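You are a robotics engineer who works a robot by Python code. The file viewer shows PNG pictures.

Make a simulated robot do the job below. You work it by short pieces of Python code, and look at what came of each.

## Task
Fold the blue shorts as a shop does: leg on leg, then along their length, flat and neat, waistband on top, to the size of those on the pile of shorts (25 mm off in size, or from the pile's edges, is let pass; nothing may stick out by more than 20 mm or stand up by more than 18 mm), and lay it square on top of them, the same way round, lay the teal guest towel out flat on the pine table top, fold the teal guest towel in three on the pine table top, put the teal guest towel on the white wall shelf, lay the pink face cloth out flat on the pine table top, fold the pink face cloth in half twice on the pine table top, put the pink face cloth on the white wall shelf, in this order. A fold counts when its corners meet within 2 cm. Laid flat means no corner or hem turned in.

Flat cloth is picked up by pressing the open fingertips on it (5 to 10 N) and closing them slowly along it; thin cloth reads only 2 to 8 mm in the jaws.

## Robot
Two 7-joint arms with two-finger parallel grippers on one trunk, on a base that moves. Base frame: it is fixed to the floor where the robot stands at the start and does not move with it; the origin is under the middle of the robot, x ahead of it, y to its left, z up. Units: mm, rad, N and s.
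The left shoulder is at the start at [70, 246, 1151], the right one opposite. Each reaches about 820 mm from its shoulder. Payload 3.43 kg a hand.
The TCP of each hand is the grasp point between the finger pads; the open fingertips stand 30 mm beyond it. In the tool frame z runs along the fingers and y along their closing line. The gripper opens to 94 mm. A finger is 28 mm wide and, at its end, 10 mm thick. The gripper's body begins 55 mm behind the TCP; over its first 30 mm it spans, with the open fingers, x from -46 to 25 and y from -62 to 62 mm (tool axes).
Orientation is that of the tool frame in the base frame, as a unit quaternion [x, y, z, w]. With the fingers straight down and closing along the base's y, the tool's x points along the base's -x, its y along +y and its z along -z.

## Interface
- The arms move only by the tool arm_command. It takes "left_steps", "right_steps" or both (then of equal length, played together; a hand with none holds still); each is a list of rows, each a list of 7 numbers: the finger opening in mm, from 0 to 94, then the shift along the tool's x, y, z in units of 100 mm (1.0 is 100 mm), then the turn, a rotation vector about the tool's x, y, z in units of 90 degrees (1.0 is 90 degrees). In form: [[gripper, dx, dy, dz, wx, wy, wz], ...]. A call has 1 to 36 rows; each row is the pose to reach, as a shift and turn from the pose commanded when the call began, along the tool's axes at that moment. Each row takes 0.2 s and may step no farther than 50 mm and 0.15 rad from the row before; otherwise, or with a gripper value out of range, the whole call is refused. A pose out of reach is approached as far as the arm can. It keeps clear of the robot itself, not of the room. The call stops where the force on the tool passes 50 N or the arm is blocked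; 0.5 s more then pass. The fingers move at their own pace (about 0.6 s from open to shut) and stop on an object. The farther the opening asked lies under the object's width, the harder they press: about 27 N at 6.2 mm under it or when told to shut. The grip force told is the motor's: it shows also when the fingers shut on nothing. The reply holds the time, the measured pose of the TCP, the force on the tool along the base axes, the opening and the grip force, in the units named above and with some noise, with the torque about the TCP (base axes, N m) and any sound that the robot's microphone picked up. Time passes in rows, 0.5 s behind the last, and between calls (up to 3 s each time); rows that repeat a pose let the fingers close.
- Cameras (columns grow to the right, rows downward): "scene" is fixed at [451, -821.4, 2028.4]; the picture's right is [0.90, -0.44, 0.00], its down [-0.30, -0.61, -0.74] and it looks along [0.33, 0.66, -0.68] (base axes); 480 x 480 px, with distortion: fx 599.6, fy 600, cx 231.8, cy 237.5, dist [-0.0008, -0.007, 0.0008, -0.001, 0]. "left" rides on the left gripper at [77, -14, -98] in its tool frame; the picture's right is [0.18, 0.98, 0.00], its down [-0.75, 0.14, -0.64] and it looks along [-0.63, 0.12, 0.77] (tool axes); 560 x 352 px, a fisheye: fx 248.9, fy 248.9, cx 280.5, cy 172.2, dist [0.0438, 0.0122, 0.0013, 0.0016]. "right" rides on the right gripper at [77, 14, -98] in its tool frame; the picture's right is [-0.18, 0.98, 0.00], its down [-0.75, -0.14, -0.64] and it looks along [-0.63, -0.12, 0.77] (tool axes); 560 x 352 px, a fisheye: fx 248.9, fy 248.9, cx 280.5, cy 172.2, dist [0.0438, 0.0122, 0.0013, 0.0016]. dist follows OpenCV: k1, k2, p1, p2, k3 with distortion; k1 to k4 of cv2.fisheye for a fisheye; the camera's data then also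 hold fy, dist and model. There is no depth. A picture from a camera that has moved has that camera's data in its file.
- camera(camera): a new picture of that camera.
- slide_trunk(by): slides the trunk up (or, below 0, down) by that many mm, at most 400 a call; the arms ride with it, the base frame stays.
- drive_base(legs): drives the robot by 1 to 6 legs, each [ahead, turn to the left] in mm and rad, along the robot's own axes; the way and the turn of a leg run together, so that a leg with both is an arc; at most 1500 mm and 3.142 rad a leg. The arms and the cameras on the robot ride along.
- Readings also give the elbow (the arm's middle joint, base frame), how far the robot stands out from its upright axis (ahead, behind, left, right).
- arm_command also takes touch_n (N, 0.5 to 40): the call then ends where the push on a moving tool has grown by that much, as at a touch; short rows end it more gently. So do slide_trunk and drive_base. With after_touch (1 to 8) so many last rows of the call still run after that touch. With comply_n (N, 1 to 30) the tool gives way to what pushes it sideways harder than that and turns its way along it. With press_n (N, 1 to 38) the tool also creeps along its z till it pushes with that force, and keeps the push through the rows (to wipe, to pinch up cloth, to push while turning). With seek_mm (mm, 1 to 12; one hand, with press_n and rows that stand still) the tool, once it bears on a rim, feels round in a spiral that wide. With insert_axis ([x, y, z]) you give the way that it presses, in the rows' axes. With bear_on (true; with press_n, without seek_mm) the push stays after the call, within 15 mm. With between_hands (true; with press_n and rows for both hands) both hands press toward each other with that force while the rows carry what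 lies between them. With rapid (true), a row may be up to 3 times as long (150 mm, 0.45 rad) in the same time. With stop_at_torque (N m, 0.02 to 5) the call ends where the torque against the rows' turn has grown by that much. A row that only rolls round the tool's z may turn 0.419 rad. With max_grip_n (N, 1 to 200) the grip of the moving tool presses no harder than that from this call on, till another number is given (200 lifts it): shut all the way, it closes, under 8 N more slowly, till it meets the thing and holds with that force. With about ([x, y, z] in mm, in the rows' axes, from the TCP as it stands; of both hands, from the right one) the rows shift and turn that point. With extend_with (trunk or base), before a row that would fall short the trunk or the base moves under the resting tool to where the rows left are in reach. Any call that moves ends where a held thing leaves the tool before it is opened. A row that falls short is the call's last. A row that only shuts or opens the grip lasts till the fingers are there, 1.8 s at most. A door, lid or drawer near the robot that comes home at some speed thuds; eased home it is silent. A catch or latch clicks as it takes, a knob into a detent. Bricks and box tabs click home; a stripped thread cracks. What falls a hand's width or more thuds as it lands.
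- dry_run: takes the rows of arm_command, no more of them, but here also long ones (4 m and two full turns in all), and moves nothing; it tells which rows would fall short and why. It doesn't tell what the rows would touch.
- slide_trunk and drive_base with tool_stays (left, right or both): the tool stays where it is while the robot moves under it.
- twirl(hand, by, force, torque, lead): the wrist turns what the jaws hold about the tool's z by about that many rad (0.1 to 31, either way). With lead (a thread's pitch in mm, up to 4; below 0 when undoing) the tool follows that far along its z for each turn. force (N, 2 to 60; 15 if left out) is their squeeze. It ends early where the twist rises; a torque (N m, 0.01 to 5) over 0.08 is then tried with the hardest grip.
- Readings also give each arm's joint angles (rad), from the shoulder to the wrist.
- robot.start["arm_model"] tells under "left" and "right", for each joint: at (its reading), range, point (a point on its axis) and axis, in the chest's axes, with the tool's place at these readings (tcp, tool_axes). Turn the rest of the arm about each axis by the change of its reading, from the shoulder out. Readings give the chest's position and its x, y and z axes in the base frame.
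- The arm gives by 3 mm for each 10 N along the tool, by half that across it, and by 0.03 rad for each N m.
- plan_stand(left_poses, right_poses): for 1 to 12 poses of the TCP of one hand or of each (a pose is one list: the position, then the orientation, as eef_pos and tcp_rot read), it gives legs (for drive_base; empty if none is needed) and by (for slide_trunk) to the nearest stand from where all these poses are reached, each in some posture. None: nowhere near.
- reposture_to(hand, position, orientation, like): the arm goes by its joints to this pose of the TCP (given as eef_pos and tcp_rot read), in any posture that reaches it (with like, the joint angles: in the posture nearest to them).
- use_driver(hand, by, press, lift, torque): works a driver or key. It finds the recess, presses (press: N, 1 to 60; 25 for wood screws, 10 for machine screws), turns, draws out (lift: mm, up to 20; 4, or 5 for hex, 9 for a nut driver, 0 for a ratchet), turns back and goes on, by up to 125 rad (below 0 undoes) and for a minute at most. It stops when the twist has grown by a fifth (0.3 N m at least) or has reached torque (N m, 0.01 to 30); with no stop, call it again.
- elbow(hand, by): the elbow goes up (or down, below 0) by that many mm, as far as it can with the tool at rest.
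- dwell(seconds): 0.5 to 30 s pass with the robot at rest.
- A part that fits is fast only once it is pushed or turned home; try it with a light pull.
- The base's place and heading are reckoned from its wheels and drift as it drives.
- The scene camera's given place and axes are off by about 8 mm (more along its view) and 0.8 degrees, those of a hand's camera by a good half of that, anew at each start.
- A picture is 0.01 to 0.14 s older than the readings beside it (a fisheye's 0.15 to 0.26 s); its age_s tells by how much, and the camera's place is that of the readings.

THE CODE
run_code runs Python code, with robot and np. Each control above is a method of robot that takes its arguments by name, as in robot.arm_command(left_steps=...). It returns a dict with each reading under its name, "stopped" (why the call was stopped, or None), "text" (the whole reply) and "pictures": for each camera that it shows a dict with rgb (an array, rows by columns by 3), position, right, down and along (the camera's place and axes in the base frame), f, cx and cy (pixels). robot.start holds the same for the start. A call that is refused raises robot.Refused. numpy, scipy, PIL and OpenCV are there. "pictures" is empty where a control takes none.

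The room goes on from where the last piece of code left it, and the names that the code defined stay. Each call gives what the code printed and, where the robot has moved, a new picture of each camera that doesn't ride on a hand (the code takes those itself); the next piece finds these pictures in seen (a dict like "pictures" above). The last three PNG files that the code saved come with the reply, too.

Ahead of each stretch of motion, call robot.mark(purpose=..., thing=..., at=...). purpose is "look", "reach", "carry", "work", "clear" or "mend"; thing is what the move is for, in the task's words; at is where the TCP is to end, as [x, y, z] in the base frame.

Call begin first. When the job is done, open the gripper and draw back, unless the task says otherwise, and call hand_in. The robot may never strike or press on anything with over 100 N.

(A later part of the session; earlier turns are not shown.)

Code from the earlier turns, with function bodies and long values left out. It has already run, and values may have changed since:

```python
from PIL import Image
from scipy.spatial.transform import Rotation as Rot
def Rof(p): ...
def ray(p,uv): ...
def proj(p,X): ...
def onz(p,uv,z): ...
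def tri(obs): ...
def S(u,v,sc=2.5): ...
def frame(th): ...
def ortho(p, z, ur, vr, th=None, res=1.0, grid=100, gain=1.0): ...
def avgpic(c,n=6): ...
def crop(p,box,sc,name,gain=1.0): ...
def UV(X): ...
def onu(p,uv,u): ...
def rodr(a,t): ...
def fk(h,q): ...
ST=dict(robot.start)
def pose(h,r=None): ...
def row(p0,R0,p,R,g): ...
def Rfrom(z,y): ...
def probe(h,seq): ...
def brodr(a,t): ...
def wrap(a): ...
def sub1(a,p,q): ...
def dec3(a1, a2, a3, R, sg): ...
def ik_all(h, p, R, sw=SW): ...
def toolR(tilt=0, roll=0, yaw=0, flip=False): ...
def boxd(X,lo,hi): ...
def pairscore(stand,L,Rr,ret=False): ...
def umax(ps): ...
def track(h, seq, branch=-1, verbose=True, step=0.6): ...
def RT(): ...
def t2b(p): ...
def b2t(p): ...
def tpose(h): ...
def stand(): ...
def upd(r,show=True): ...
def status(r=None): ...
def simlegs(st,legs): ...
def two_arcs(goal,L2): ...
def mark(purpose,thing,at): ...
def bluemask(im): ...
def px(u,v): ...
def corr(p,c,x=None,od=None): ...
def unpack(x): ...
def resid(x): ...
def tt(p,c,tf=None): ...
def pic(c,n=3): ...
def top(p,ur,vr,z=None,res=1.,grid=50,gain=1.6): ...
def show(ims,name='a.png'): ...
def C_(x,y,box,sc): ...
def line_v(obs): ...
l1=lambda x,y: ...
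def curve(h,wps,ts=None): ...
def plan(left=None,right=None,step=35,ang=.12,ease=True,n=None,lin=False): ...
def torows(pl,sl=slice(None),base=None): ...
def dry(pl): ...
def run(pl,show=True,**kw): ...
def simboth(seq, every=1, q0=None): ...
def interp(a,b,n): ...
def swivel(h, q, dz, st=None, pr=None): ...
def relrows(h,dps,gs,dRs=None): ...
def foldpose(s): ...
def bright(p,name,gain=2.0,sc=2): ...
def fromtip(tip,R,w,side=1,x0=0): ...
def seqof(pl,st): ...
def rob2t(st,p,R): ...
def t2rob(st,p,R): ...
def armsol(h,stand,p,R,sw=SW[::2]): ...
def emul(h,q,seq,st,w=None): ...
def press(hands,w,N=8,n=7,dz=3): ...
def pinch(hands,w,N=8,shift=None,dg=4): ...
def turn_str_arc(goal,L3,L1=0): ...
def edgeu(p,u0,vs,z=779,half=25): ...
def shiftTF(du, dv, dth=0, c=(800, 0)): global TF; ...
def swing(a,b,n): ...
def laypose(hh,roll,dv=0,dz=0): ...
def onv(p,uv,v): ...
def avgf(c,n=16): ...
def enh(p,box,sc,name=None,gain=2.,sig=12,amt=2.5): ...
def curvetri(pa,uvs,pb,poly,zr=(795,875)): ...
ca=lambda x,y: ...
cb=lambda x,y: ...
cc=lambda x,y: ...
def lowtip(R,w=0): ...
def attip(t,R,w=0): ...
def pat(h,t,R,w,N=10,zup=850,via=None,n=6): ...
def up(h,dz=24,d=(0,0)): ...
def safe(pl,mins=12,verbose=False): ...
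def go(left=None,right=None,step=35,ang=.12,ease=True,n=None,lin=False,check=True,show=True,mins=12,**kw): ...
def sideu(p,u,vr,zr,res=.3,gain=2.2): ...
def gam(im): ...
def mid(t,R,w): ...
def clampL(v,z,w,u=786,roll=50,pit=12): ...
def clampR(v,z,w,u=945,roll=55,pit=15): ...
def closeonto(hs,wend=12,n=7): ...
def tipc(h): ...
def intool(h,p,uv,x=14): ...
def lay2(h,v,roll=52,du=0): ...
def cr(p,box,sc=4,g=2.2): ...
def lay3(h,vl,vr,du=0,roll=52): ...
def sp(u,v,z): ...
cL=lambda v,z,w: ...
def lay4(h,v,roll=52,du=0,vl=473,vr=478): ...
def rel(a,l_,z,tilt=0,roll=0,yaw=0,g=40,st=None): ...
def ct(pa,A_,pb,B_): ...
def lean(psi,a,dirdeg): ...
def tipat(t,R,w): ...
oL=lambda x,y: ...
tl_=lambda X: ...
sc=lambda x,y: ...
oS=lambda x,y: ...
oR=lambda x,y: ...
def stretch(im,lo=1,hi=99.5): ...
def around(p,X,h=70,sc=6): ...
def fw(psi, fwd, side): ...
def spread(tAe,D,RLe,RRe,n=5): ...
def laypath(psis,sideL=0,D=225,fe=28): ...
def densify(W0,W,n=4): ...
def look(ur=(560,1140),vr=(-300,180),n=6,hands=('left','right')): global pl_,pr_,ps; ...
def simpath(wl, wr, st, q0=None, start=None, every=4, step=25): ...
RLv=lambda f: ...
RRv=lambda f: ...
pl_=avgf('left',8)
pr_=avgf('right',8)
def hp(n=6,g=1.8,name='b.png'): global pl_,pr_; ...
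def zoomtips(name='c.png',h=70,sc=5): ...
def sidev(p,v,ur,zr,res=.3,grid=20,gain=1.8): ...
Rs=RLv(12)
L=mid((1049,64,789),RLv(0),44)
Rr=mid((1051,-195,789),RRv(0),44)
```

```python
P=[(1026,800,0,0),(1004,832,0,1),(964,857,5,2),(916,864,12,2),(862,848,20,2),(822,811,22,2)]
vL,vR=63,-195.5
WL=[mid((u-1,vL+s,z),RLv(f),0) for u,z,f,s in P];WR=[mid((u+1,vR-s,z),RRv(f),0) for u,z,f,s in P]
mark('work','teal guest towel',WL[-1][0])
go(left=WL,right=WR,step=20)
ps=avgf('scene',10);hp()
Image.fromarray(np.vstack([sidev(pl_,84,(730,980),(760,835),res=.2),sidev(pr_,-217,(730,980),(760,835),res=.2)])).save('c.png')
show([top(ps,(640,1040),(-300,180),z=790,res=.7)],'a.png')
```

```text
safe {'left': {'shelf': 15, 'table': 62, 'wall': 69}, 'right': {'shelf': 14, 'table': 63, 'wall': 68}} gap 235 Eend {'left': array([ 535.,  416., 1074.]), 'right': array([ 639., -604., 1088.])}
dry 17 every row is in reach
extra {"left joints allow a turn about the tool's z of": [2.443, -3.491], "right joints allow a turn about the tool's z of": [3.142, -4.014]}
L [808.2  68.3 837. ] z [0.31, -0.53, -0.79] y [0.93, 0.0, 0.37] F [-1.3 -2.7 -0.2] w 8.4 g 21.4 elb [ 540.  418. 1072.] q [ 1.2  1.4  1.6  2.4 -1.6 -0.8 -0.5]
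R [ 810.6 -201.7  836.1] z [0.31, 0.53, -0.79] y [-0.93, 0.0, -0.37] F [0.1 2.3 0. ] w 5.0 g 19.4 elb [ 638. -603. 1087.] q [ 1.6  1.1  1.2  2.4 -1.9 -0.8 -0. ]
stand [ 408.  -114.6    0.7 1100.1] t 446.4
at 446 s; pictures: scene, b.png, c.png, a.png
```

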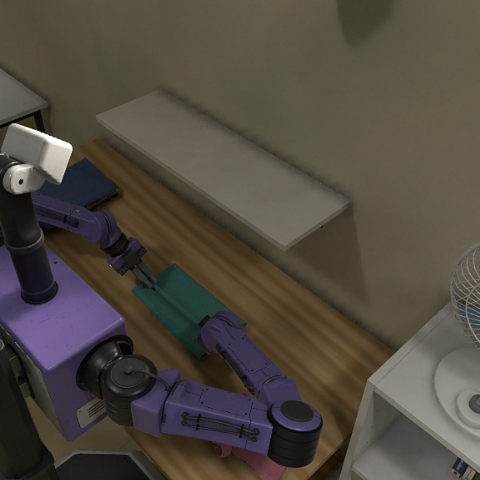

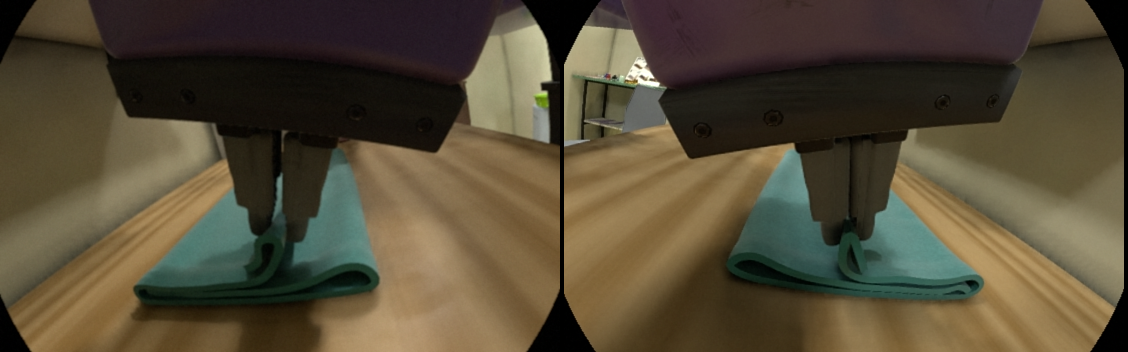

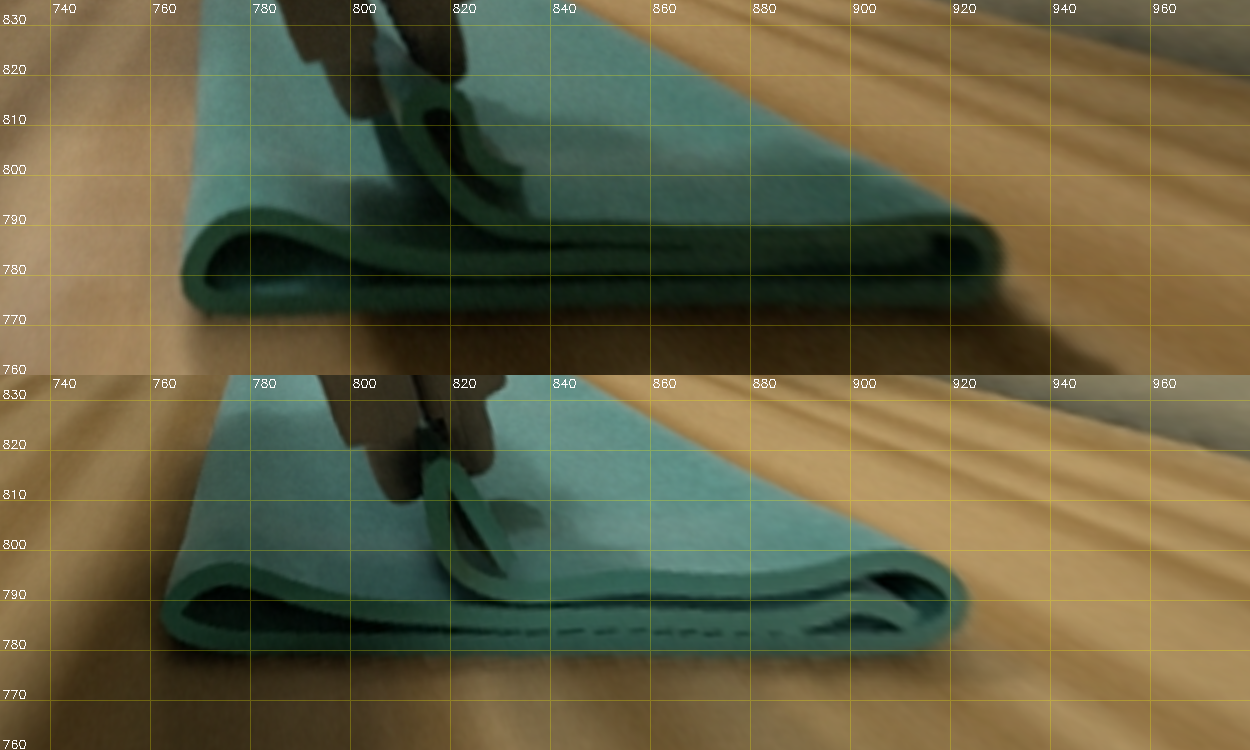

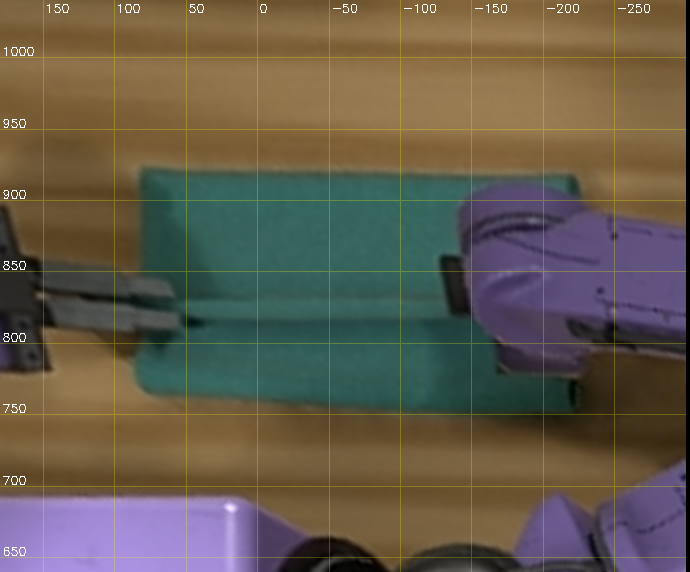

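```python
P=[(819,810,22,2,0),(814,816,16,2,45),(802,822,4,2,84)]
WL=[mid((u,vL+s,z),RLv(f),w) for u,z,f,s,w in P];WR=[mid((u-2,vR-s,z),RRv(f),w) for u,z,f,s,w in P]
mark('clear','teal guest towel',WL[-1][0])
go(left=WL,right=WR,step=20,ease=False)
ps=avgf('scene',10);hp()
Image.fromarray(np.vstack([sidev(pl_,86,(730,980),(760,835),res=.2),sidev(pr_,-217,(730,980),(760,835),res=.2)])).save('c.png')
show([top(ps,(640,1040),(-300,180),z=790,res=.7)],'a.png')
```

```text
safe {'left': {'table': 83}, 'right': {'table': 83}} gap 248 Eend {'left': array([ 560.,  409., 1073.]), 'right': array([ 651., -596., 1105.])}
dry 3 every row is in reach
extra {"left joints allow a turn about the tool's z of": [2.443, -3.491], "right joints allow a turn about the tool's z of": [5.411, -2.793]}
L [800.3  69.9 855.1] z [0.06, -0.53, -0.85] y [1.0, -0.0, 0.07] F [-0.5  0.4 -0.4] w 84.4 g 0.0 elb [ 563.  412. 1075.] q [ 1.3  1.3  1.6  2.2 -1.1 -1.1 -0.5]
R [ 798.6 -201.9  855.7] z [0.06, 0.53, -0.85] y [-1.0, -0.0, -0.07] F [ 0.1 -0.7 -0.4] w 84.1 g 0.1 elb [ 649. -596. 1103.] q [ 1.6  1.1  1.2  2.3 -1.3 -0.9 -0.2]
stand [ 408.  -114.6    0.7 1102.5] t 447.8
at 448 s; pictures: scene, b.png, c.png, a.png
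```

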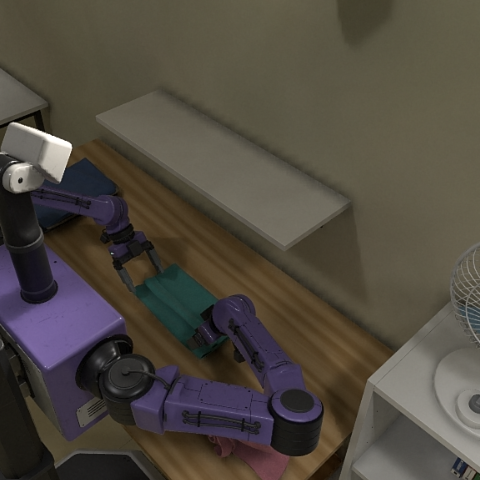

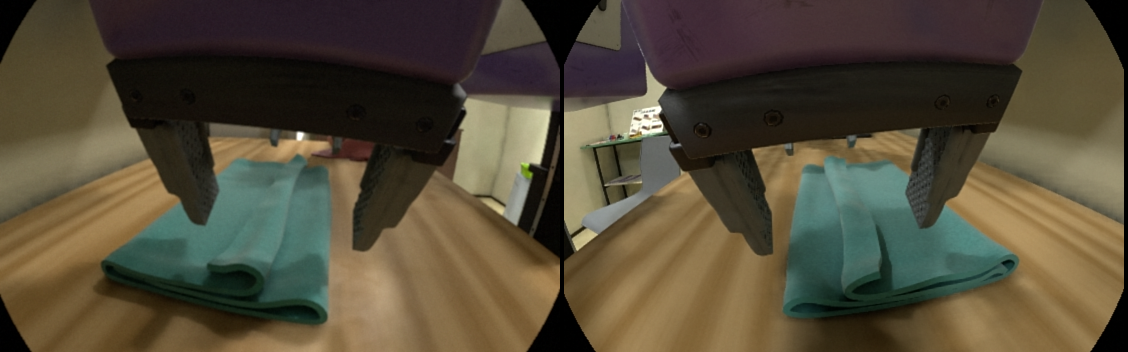

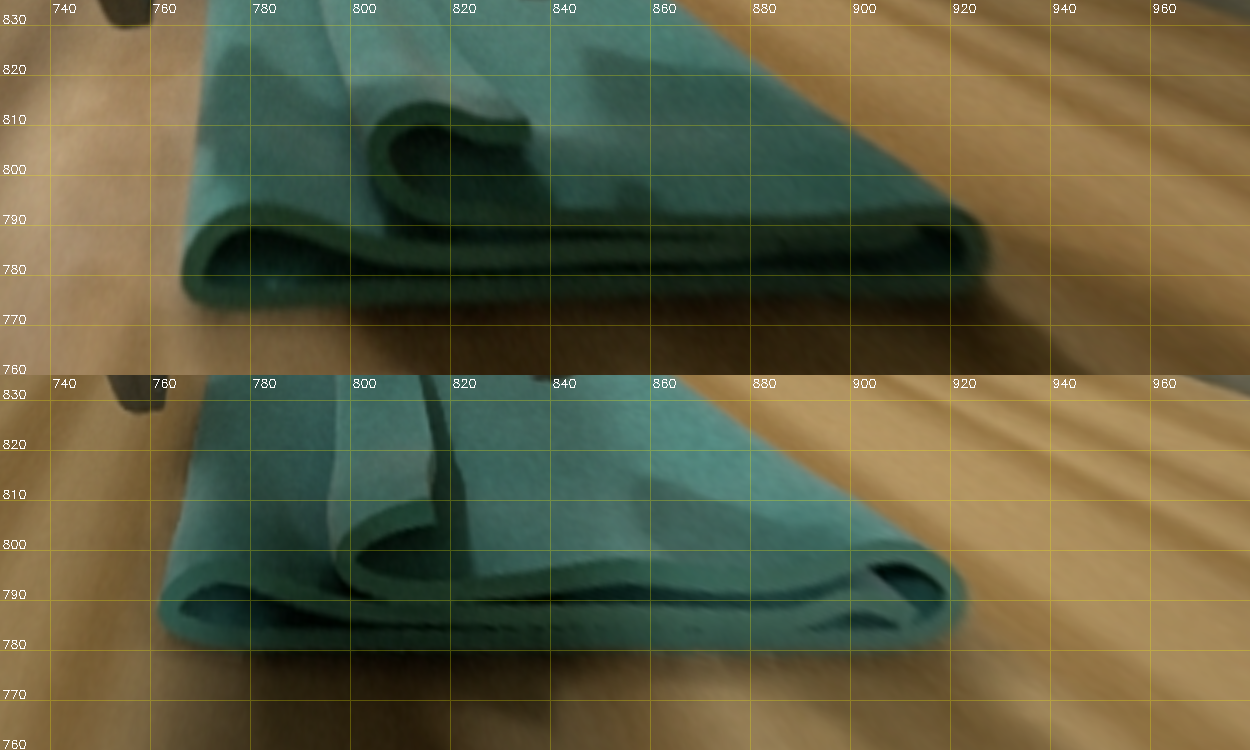

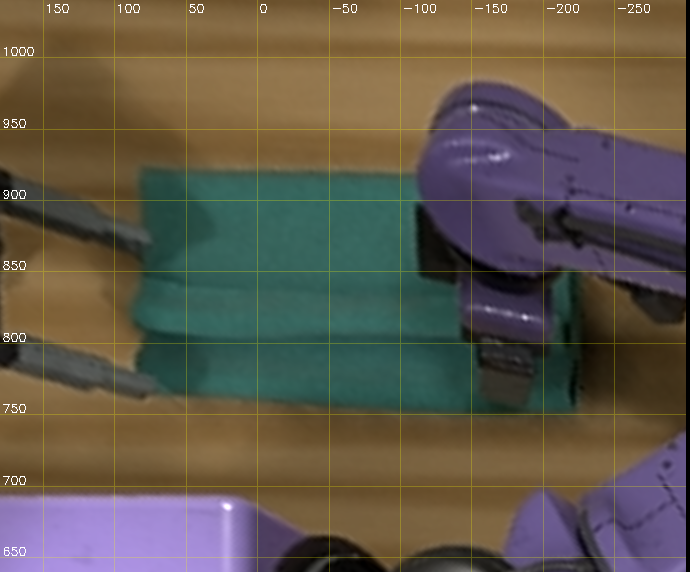

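```python
P=[(852,812,-4,84),(846,802,-10,84),(812,802,-12,84),(786,806,-12,84),(776,818,-10,80)]
WL=[fromtip((u,62,z),RLv(f),w,1,14) for u,z,f,w in P];WR=[fromtip((u-4,-192,z),RRv(f),w,-1,14) for u,z,f,w in P]
print([ (x[0]+lowtip(x[1],x[2])).round() for x in WL],[ (x[0]+lowtip(x[1],x[2])).round() for x in WR])
mark('work','teal guest towel',WL[-1][0])
go(left=WL,right=WR,step=14)
ps=avgf('scene',10);hp()
def sides(ur=(730,980),zr=(760,835),vl=86,vr=-217,res=.2,name='c.png'): Image.fromarray(np.vstack([sidev(pl_,vl,ur,zr,res=res),sidev(pr_,vr,ur,zr,res=res)])).save(name)
sides()
show([top(ps,(640,1040),(-300,180),z=790,res=.7)],'a.png')
```

```text
[array([862.,  62., 811.]), array([856.,  62., 800.]), array([822.,  62., 800.]), array([796.,  62., 804.]), array([786.,  62., 816.])] [array([ 858., -192.,  811.]), array([ 852., -192.,  800.]), array([ 818., -192.,  800.]), array([ 792., -192.,  804.]), array([ 782., -192.,  816.])]
safe {'left': {'shelf': 97, 'table': 87}, 'right': {'shelf': 99, 'table': 87}} gap 239 Eend {'left': array([ 550.,  413., 1079.]), 'right': array([ 648., -598., 1104.])}
dry 9 every row is in reach
extra {"left joints allow a turn about the tool's z of": [2.618, -3.316], "right joints allow a turn about the tool's z of": [5.061, -2.967]}
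L [742.2  65.6 857.1] z [-0.15, -0.53, -0.83] y [0.98, 0.0, -0.18] F [ 0.3  0.6 -0.1] w 81.3 g 0.0 elb [ 553.  415. 1079.] q [ 1.3  1.4  1.6  2.3 -0.9 -1.3 -0.4]
R [ 737.5 -196.2  857.3] z [-0.15, 0.53, -0.83] y [-0.98, -0.0, 0.17] F [ 0.7 -0.1  0. ] w 81.1 g 0.0 elb [ 646. -599. 1103.] q [ 1.6  1.1  1.2  2.3 -1.1 -1.  -0.2]
stand [ 408.  -114.6    0.7 1103. ] t 450.2
at 450 s; pictures: scene, b.png, c.png, a.png
```

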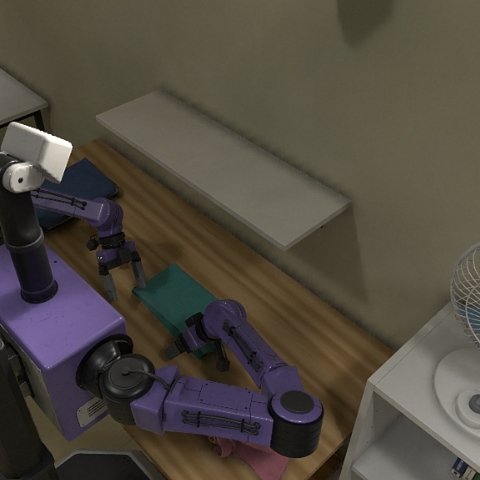

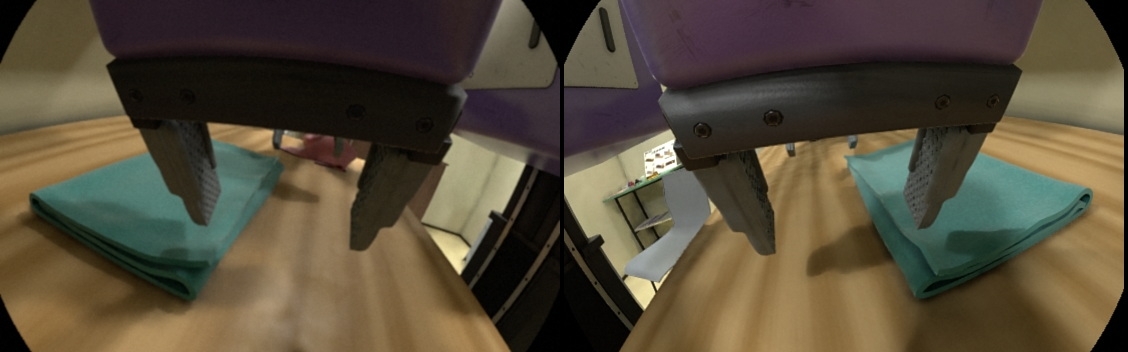

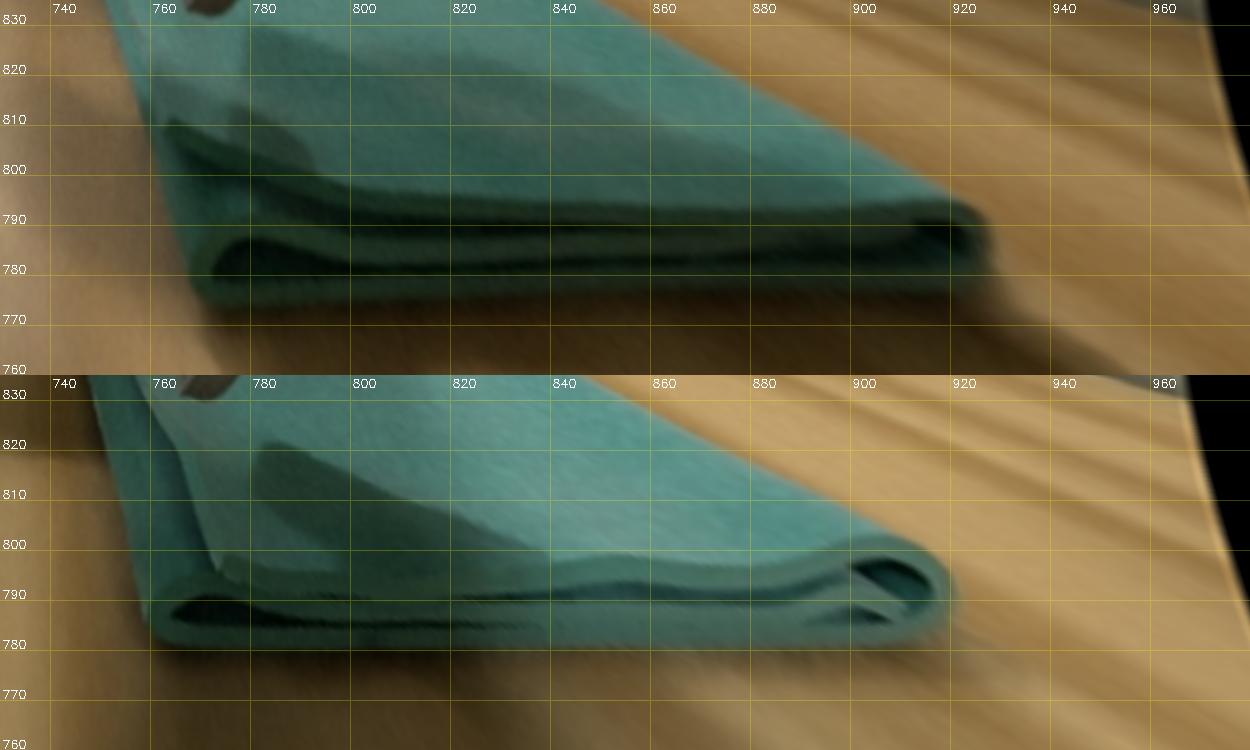

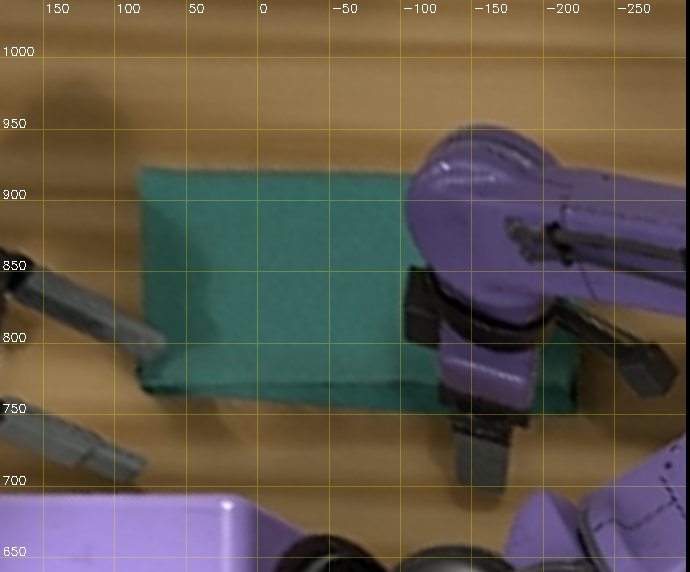

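```python
pl_=avgf('left',16);pr_=avgf('right',16)
a,b=around(pl_,(775,84,792),50,7);c,d=around(pr_,(775,84,795),25,14);show([a,c],'a.png');print(b,d)
a,b=around(pr_,(775,-217,790),50,7);c,d=around(pl_,(775,-217,795),25,14);show([a,c],'b.png');print(b,d)
```

```text
(321, 24, 421, 124) (250, 169, 300, 219)
(134, 20, 234, 120) (259, 168, 309, 218)
at 450 s; pictures: a.png, b.png
```

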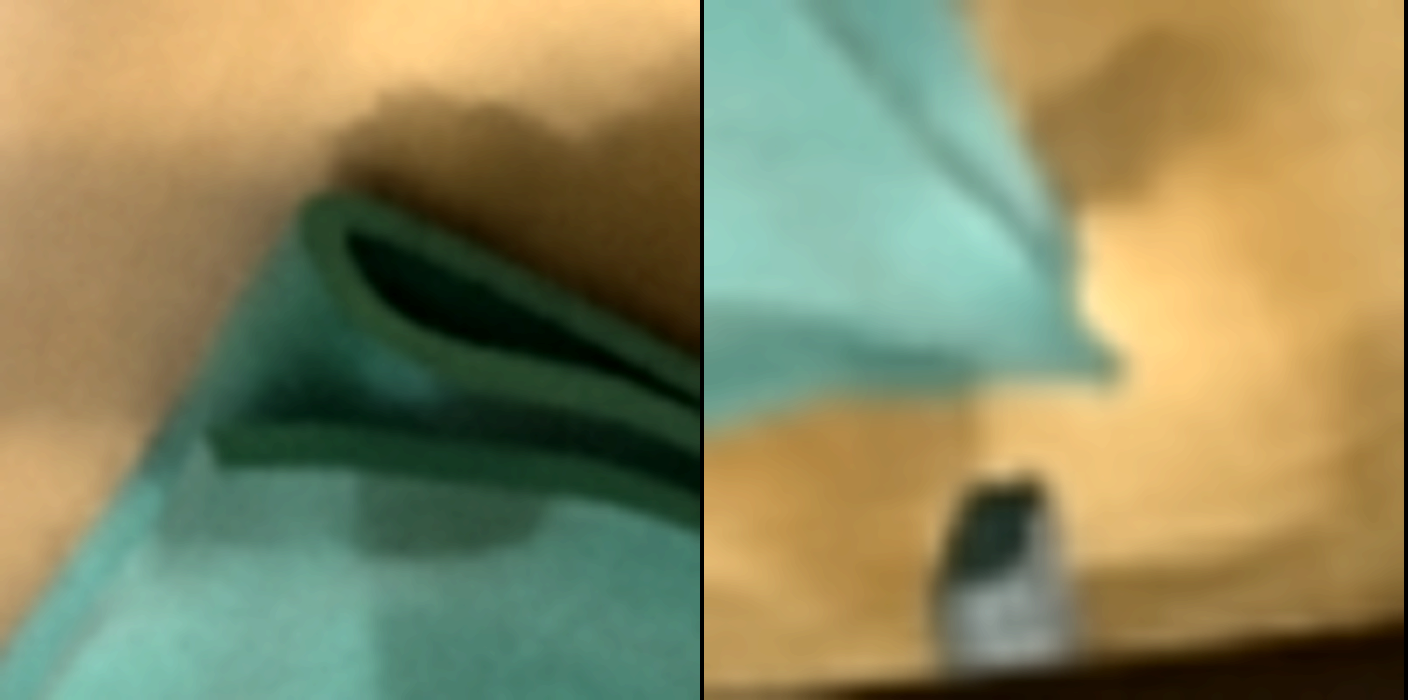

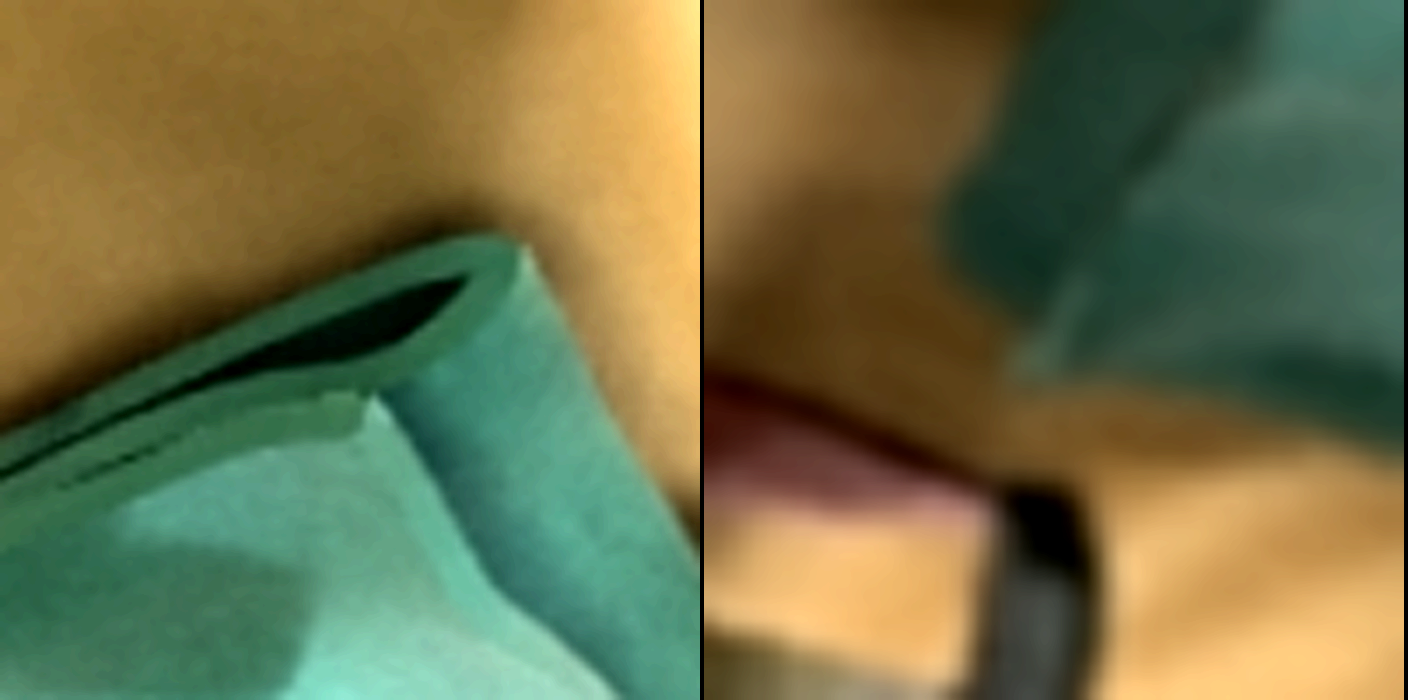

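```python
bl,br=(321,24,421,124),(250,169,300,219)
print('L top corner',tri([(pl_,C_(210,448,bl,7)),(pr_,C_(1125-704,372,br,14))]))
print('L nose',onz(pl_,C_(325,215,bl,7),784),'L bottom',onz(pl_,C_(450,232,bl,7),779),onz(pl_,C_(650,335,bl,7),779))
b2,b3=(134,20,234,120),(259,168,309,218)
print('R top corner',tri([(pr_,C_(370,415,b2,7)),(pl_,C_(1015-704,365,b3,14))]))
print('R nose',tri([(pr_,C_(505,265,b2,7)),(pl_,C_(965-704,235,b3,14))]),'bottom',onz(pr_,C_(400,247,b2,7),779),onz(pr_,C_(100,385,b2,7),779))
```

```text
L top corner (array([766.9,  76.2, 801.2]), [np.float64(0.9539978292869746), np.float64(0.9539978292868977)])
L nose [[768.6  90.3 784. ]] L bottom [[780.2  90.  779. ]] [[801.3  89.1 779. ]]
R top corner (array([ 771.7, -217.4,  797.8]), [np.float64(1.9641415983418429), np.float64(1.9641415983417083)])
R nose (array([ 760.5, -214.8,  784.4]), [np.float64(0.890802139899459), np.float64(0.8908021398995061)]) bottom [[ 769.9 -216.5  779. ]] [[ 800.4 -216.2  779. ]]
at 450 s; pictures: none, as the robot has not moved
```

```python
Rl,Rr_=RLv(-12),RRv(-12)
WL=[attip((784,60,800),Rl,76),attip((784,60,789),Rl,76)];WR=[attip((793,-197,800),Rr_,76),attip((793,-197,790),Rr_,76)]
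mark('work','teal guest towel',attip((788,69,789),Rl,76)[0])
go(left=WL,right=WR,step=12,show=False);print(ST['left_force'],ST['right_force'])
go(left=[attip((788,69,789),Rl,76)],right=[attip((785,-197,790),Rr_,76)],step=4,ease=False,check=False,show=False);print(ST['left_force'],ST['right_force'])
go(left=[attip((788,69,802),Rl,76),mid((790,66,822),RLv(-2),64)],right=[attip((785,-197,803),Rr_,76),mid((786,-196,822),RRv(-2),64)],step=14,check=False)
ps=avgf('scene',10);hp(12);sides(vl=88)
show([top(ps,(640,1040),(-300,180),z=790,res=.7)],'a.png')
```

```text
safe {'left': {'table': 75}, 'right': {'table': 76}} gap 241 Eend {'left': array([ 561.,  408., 1070.]), 'right': array([ 655., -593., 1094.])}
dry 4 every row is in reach
[-0.1, 1.4, 1.8] [0.5, 0.0, 2.3]
[-0.6, -0.9, 2.0] [0.5, 0.9, 1.8]
extra {"left joints allow a turn about the tool's z of": [2.443, -3.491], "right joints allow a turn about the tool's z of": [5.236, -2.793]}
L [791.   70.8 854.5] z [-0.03, -0.53, -0.85] y [1.0, 0.0, -0.03] F [-1.4  0.5 -0.4] w 63.1 g 0.1 elb [ 566.  411. 1071.] q [ 1.2  1.3  1.7  2.2 -1.  -1.2 -0.5]
R [ 787.4 -200.   854.8] z [-0.04, 0.53, -0.85] y [-1.0, -0.0, 0.04] F [-0.  -0.1 -0.3] w 65.5 g 0.1 elb [ 655. -592. 1107.] q [ 1.7  1.   1.2  2.2 -1.2 -1.  -0.2]
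stand [ 408.  -114.6    0.7 1102.6] t 454.7
at 455 s; pictures: scene, b.png, c.png, a.png
```

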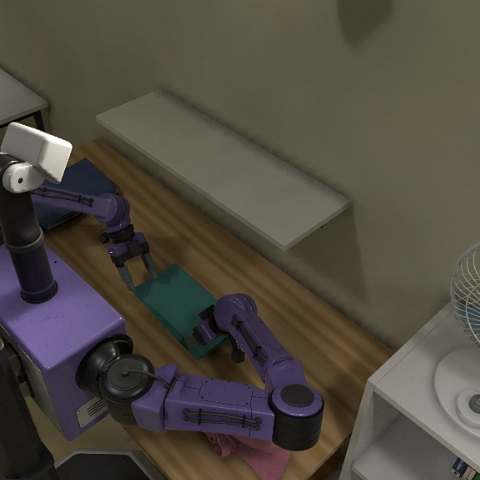

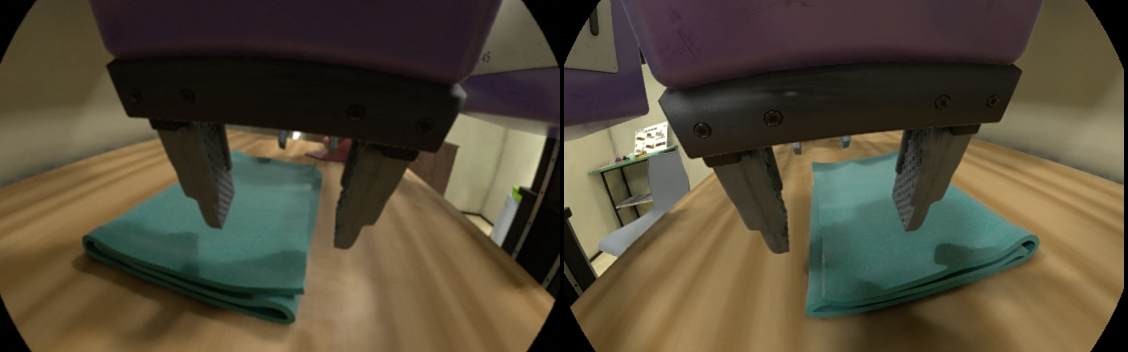

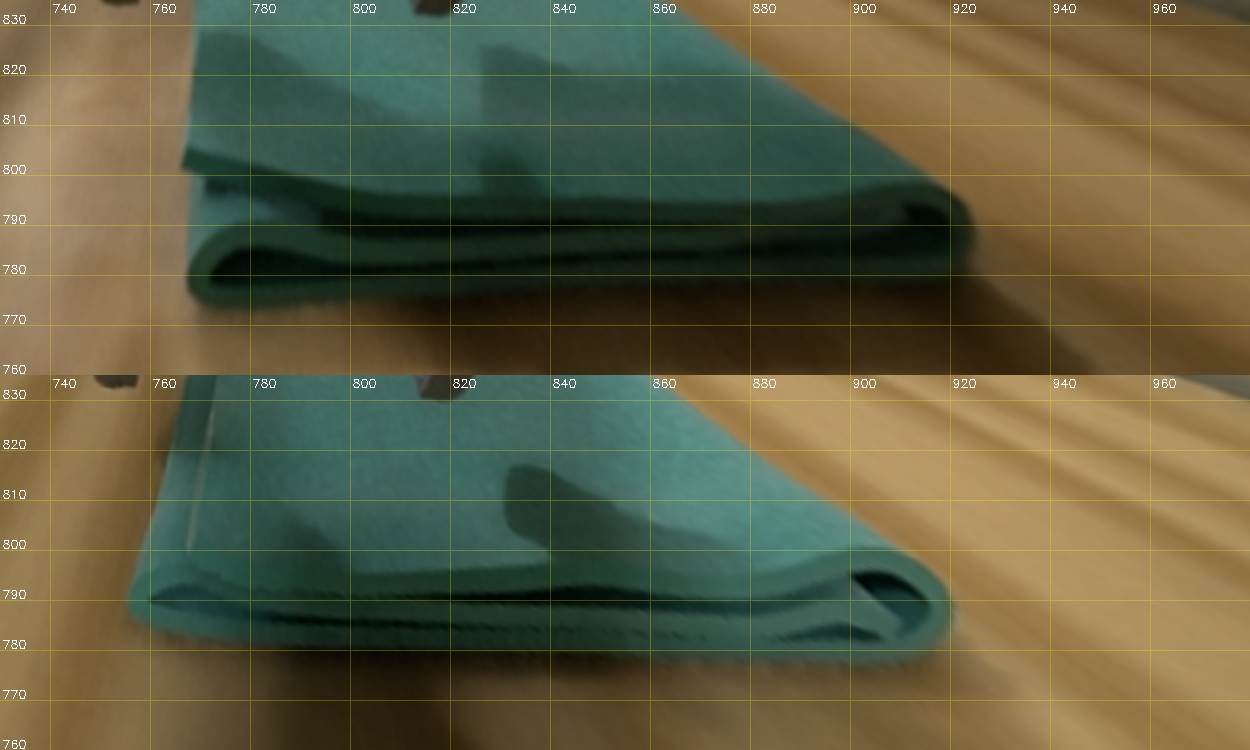

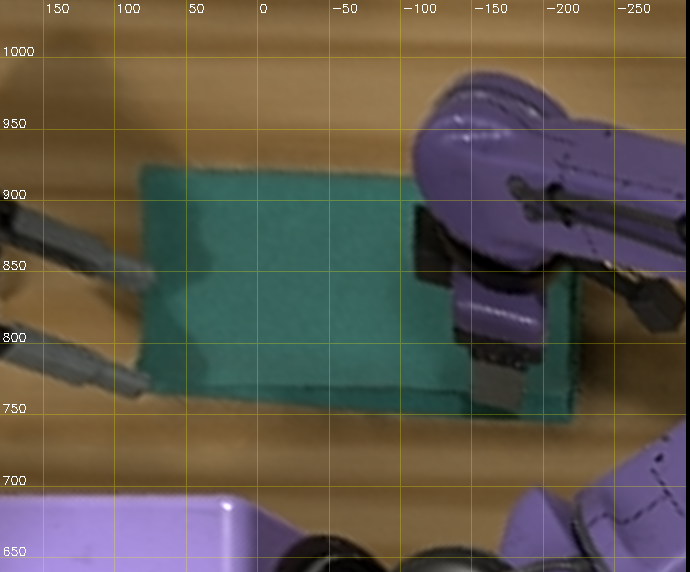

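```python
Rl=RLv(-12)
mark('work','teal guest towel',attip((812,69,789),Rl,64)[0])
go(left=[attip((806,61,800),Rl,64),attip((804,61,789),Rl,64)],step=12,show=False,check=False);print(ST['left_force'])
go(left=[attip((813,69,789),Rl,64)],step=4,ease=False,check=False,show=False);print(ST['left_force'])
go(left=[attip((813,69,800),Rl,64),mid((800,68,818),RLv(0),64)],step=14,check=False)
ps=avgf('scene',10);hp(12);sides(vl=90,vr=-215)
a,b=around(pl_,(775,84,792),50,7);c,d=around(pr_,(775,84,795),25,14);show([a,c],'a.png');print(b,d)
```

```text
[0.0, 0.6, 0.9]
[-0.4, -0.3, 0.6]
extra {"left joints allow a turn about the tool's z of": [2.443, -3.491]}
L [800.5  72.9 850.4] z [-0.0, -0.53, -0.85] y [1.0, 0.0, -0.0] F [-0.8  0.1 -0.2] w 63.1 g 0.2 elb [ 570.  409. 1072.] q [ 1.2  1.3  1.6  2.2 -1.1 -1.2 -0.5]
R [ 787.2 -200.1  854.7] z [-0.04, 0.53, -0.85] y [-1.0, -0.0, 0.04] F [-0.2  0.1  0.2] w 65.5 g 0.1 elb [ 655. -592. 1107.] q [ 1.7  1.   1.2  2.2 -1.2 -1.  -0.2]
stand [ 408.  -114.6    0.7 1102.6] t 458.2
(202, 8, 302, 108) (284, 162, 334, 212)
at 458 s; pictures: scene, b.png, c.png, a.png
```

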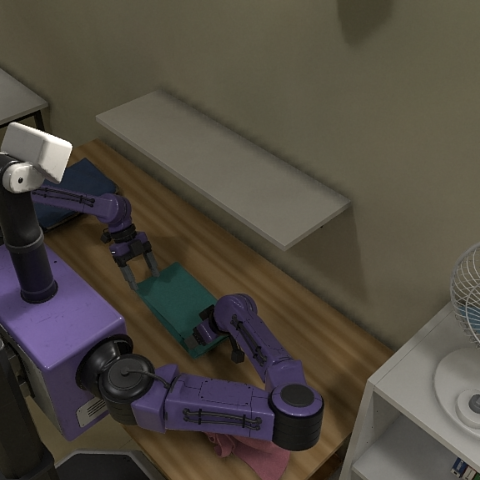

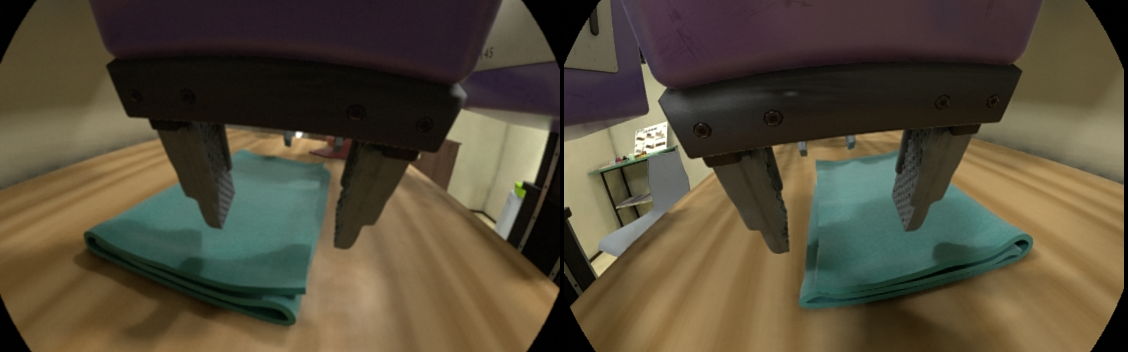

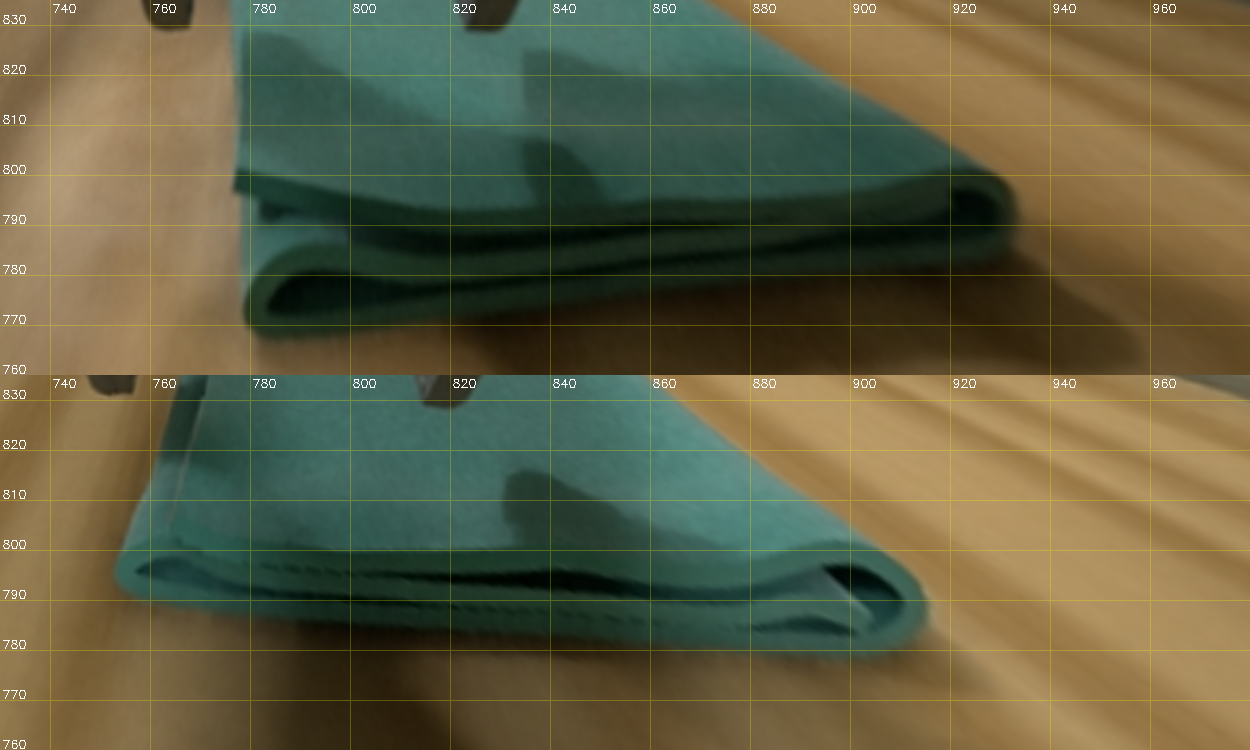

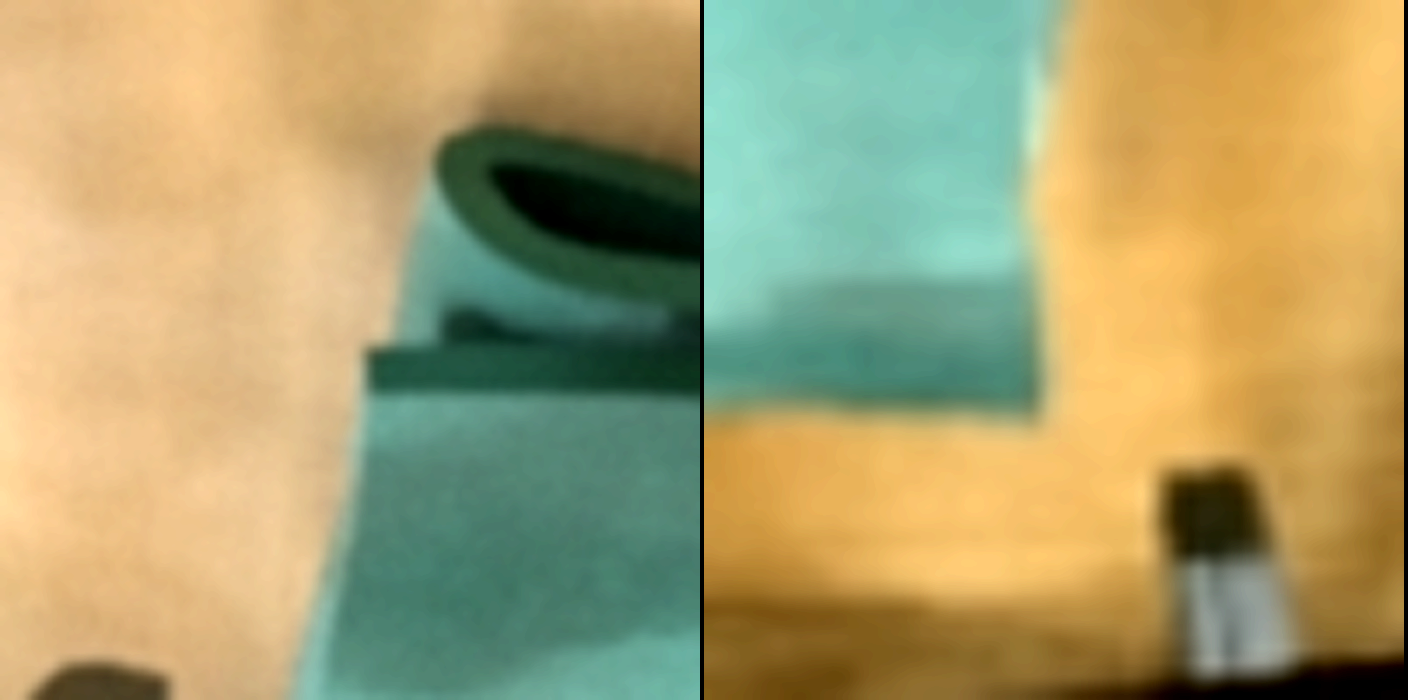

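```python
Rz4=Rot.from_euler('z',-4,degrees=True)
L=mid((814,65,799),Rz4*RLv(0),58);Rr=mid((801,-189,799),Rz4*RRv(0),58)
mark('reach','teal guest towel',L[0])
go(left=[mid((813,66,810),Rz4*RLv(0),58),L],right=[mid((799,-190,811),Rz4*RRv(0),58),Rr],step=12,check=False,show=False)
press(['left','right'],58,8,n=6)
pinch(['left','right'],58,8,shift={'left':(20,-1.4,0),'right':(20,-1.4,0)},dg=6)
hp();zoomtips(h=80,sc=4)
```

```text
extra {'left_mean force': [-0.63, 1.34, 2.47], 'right_mean force': [0.46, -1.53, 2.57], "left joints allow a turn about the tool's z of": [2.443, -3.665], "right joints allow a turn about the tool's z of": [5.411, -2.793]}
L [813.5  63.4 820.8] z [-0.03, -0.53, -0.85] y [1.0, -0.07, 0.01] F [0.2 1.8 3.8] w 58.0 g 0.0 elb [ 592.  399. 1056.] q [ 1.2  1.2  1.6  2.1 -1.1 -1.2 -0.6]
R [ 800.8 -188.2  822.3] z [0.05, 0.53, -0.85] y [-1.0, 0.08, -0.01] F [-0.4 -2.4  4.3] w 58.4 g 0.0 elb [ 669. -581. 1093.] q [ 1.6  1.   1.2  2.2 -1.4 -0.8 -0.1]
stand [ 408.  -114.6    0.7 1102.5] t 461.2
extra {'left_mean force': [-3.86, -0.22, 8.37], 'right_mean force': [-2.91, -1.38, 8.77], "left joints allow a turn about the tool's z of": [2.443, -5.411], "right joints allow a turn about the tool's z of": [5.411, -2.793]}
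L [831.9  59.7 820.6] z [-0.04, -0.53, -0.85] y [1.0, -0.07, 0.0] F [-3.7  0.8  8.6] w 12.5 g 25.2 elb [ 607.  390. 1052.] q [ 1.2  1.2  1.6  2.  -1.  -1.2 -0.6]
R [ 818.6 -187.3  821.7] z [0.04, 0.54, -0.84] y [-1.0, 0.06, -0.01] F [-3.3 -0.6  8.7] w 13.4 g 26.3 elb [ 676. -575. 1093.] q [ 1.6  1.   1.2  2.1 -1.3 -0.8 -0.2]
stand [ 408.  -114.6    0.7 1102.5] t 463.8
at 464 s; pictures: scene, b.png, c.png
```

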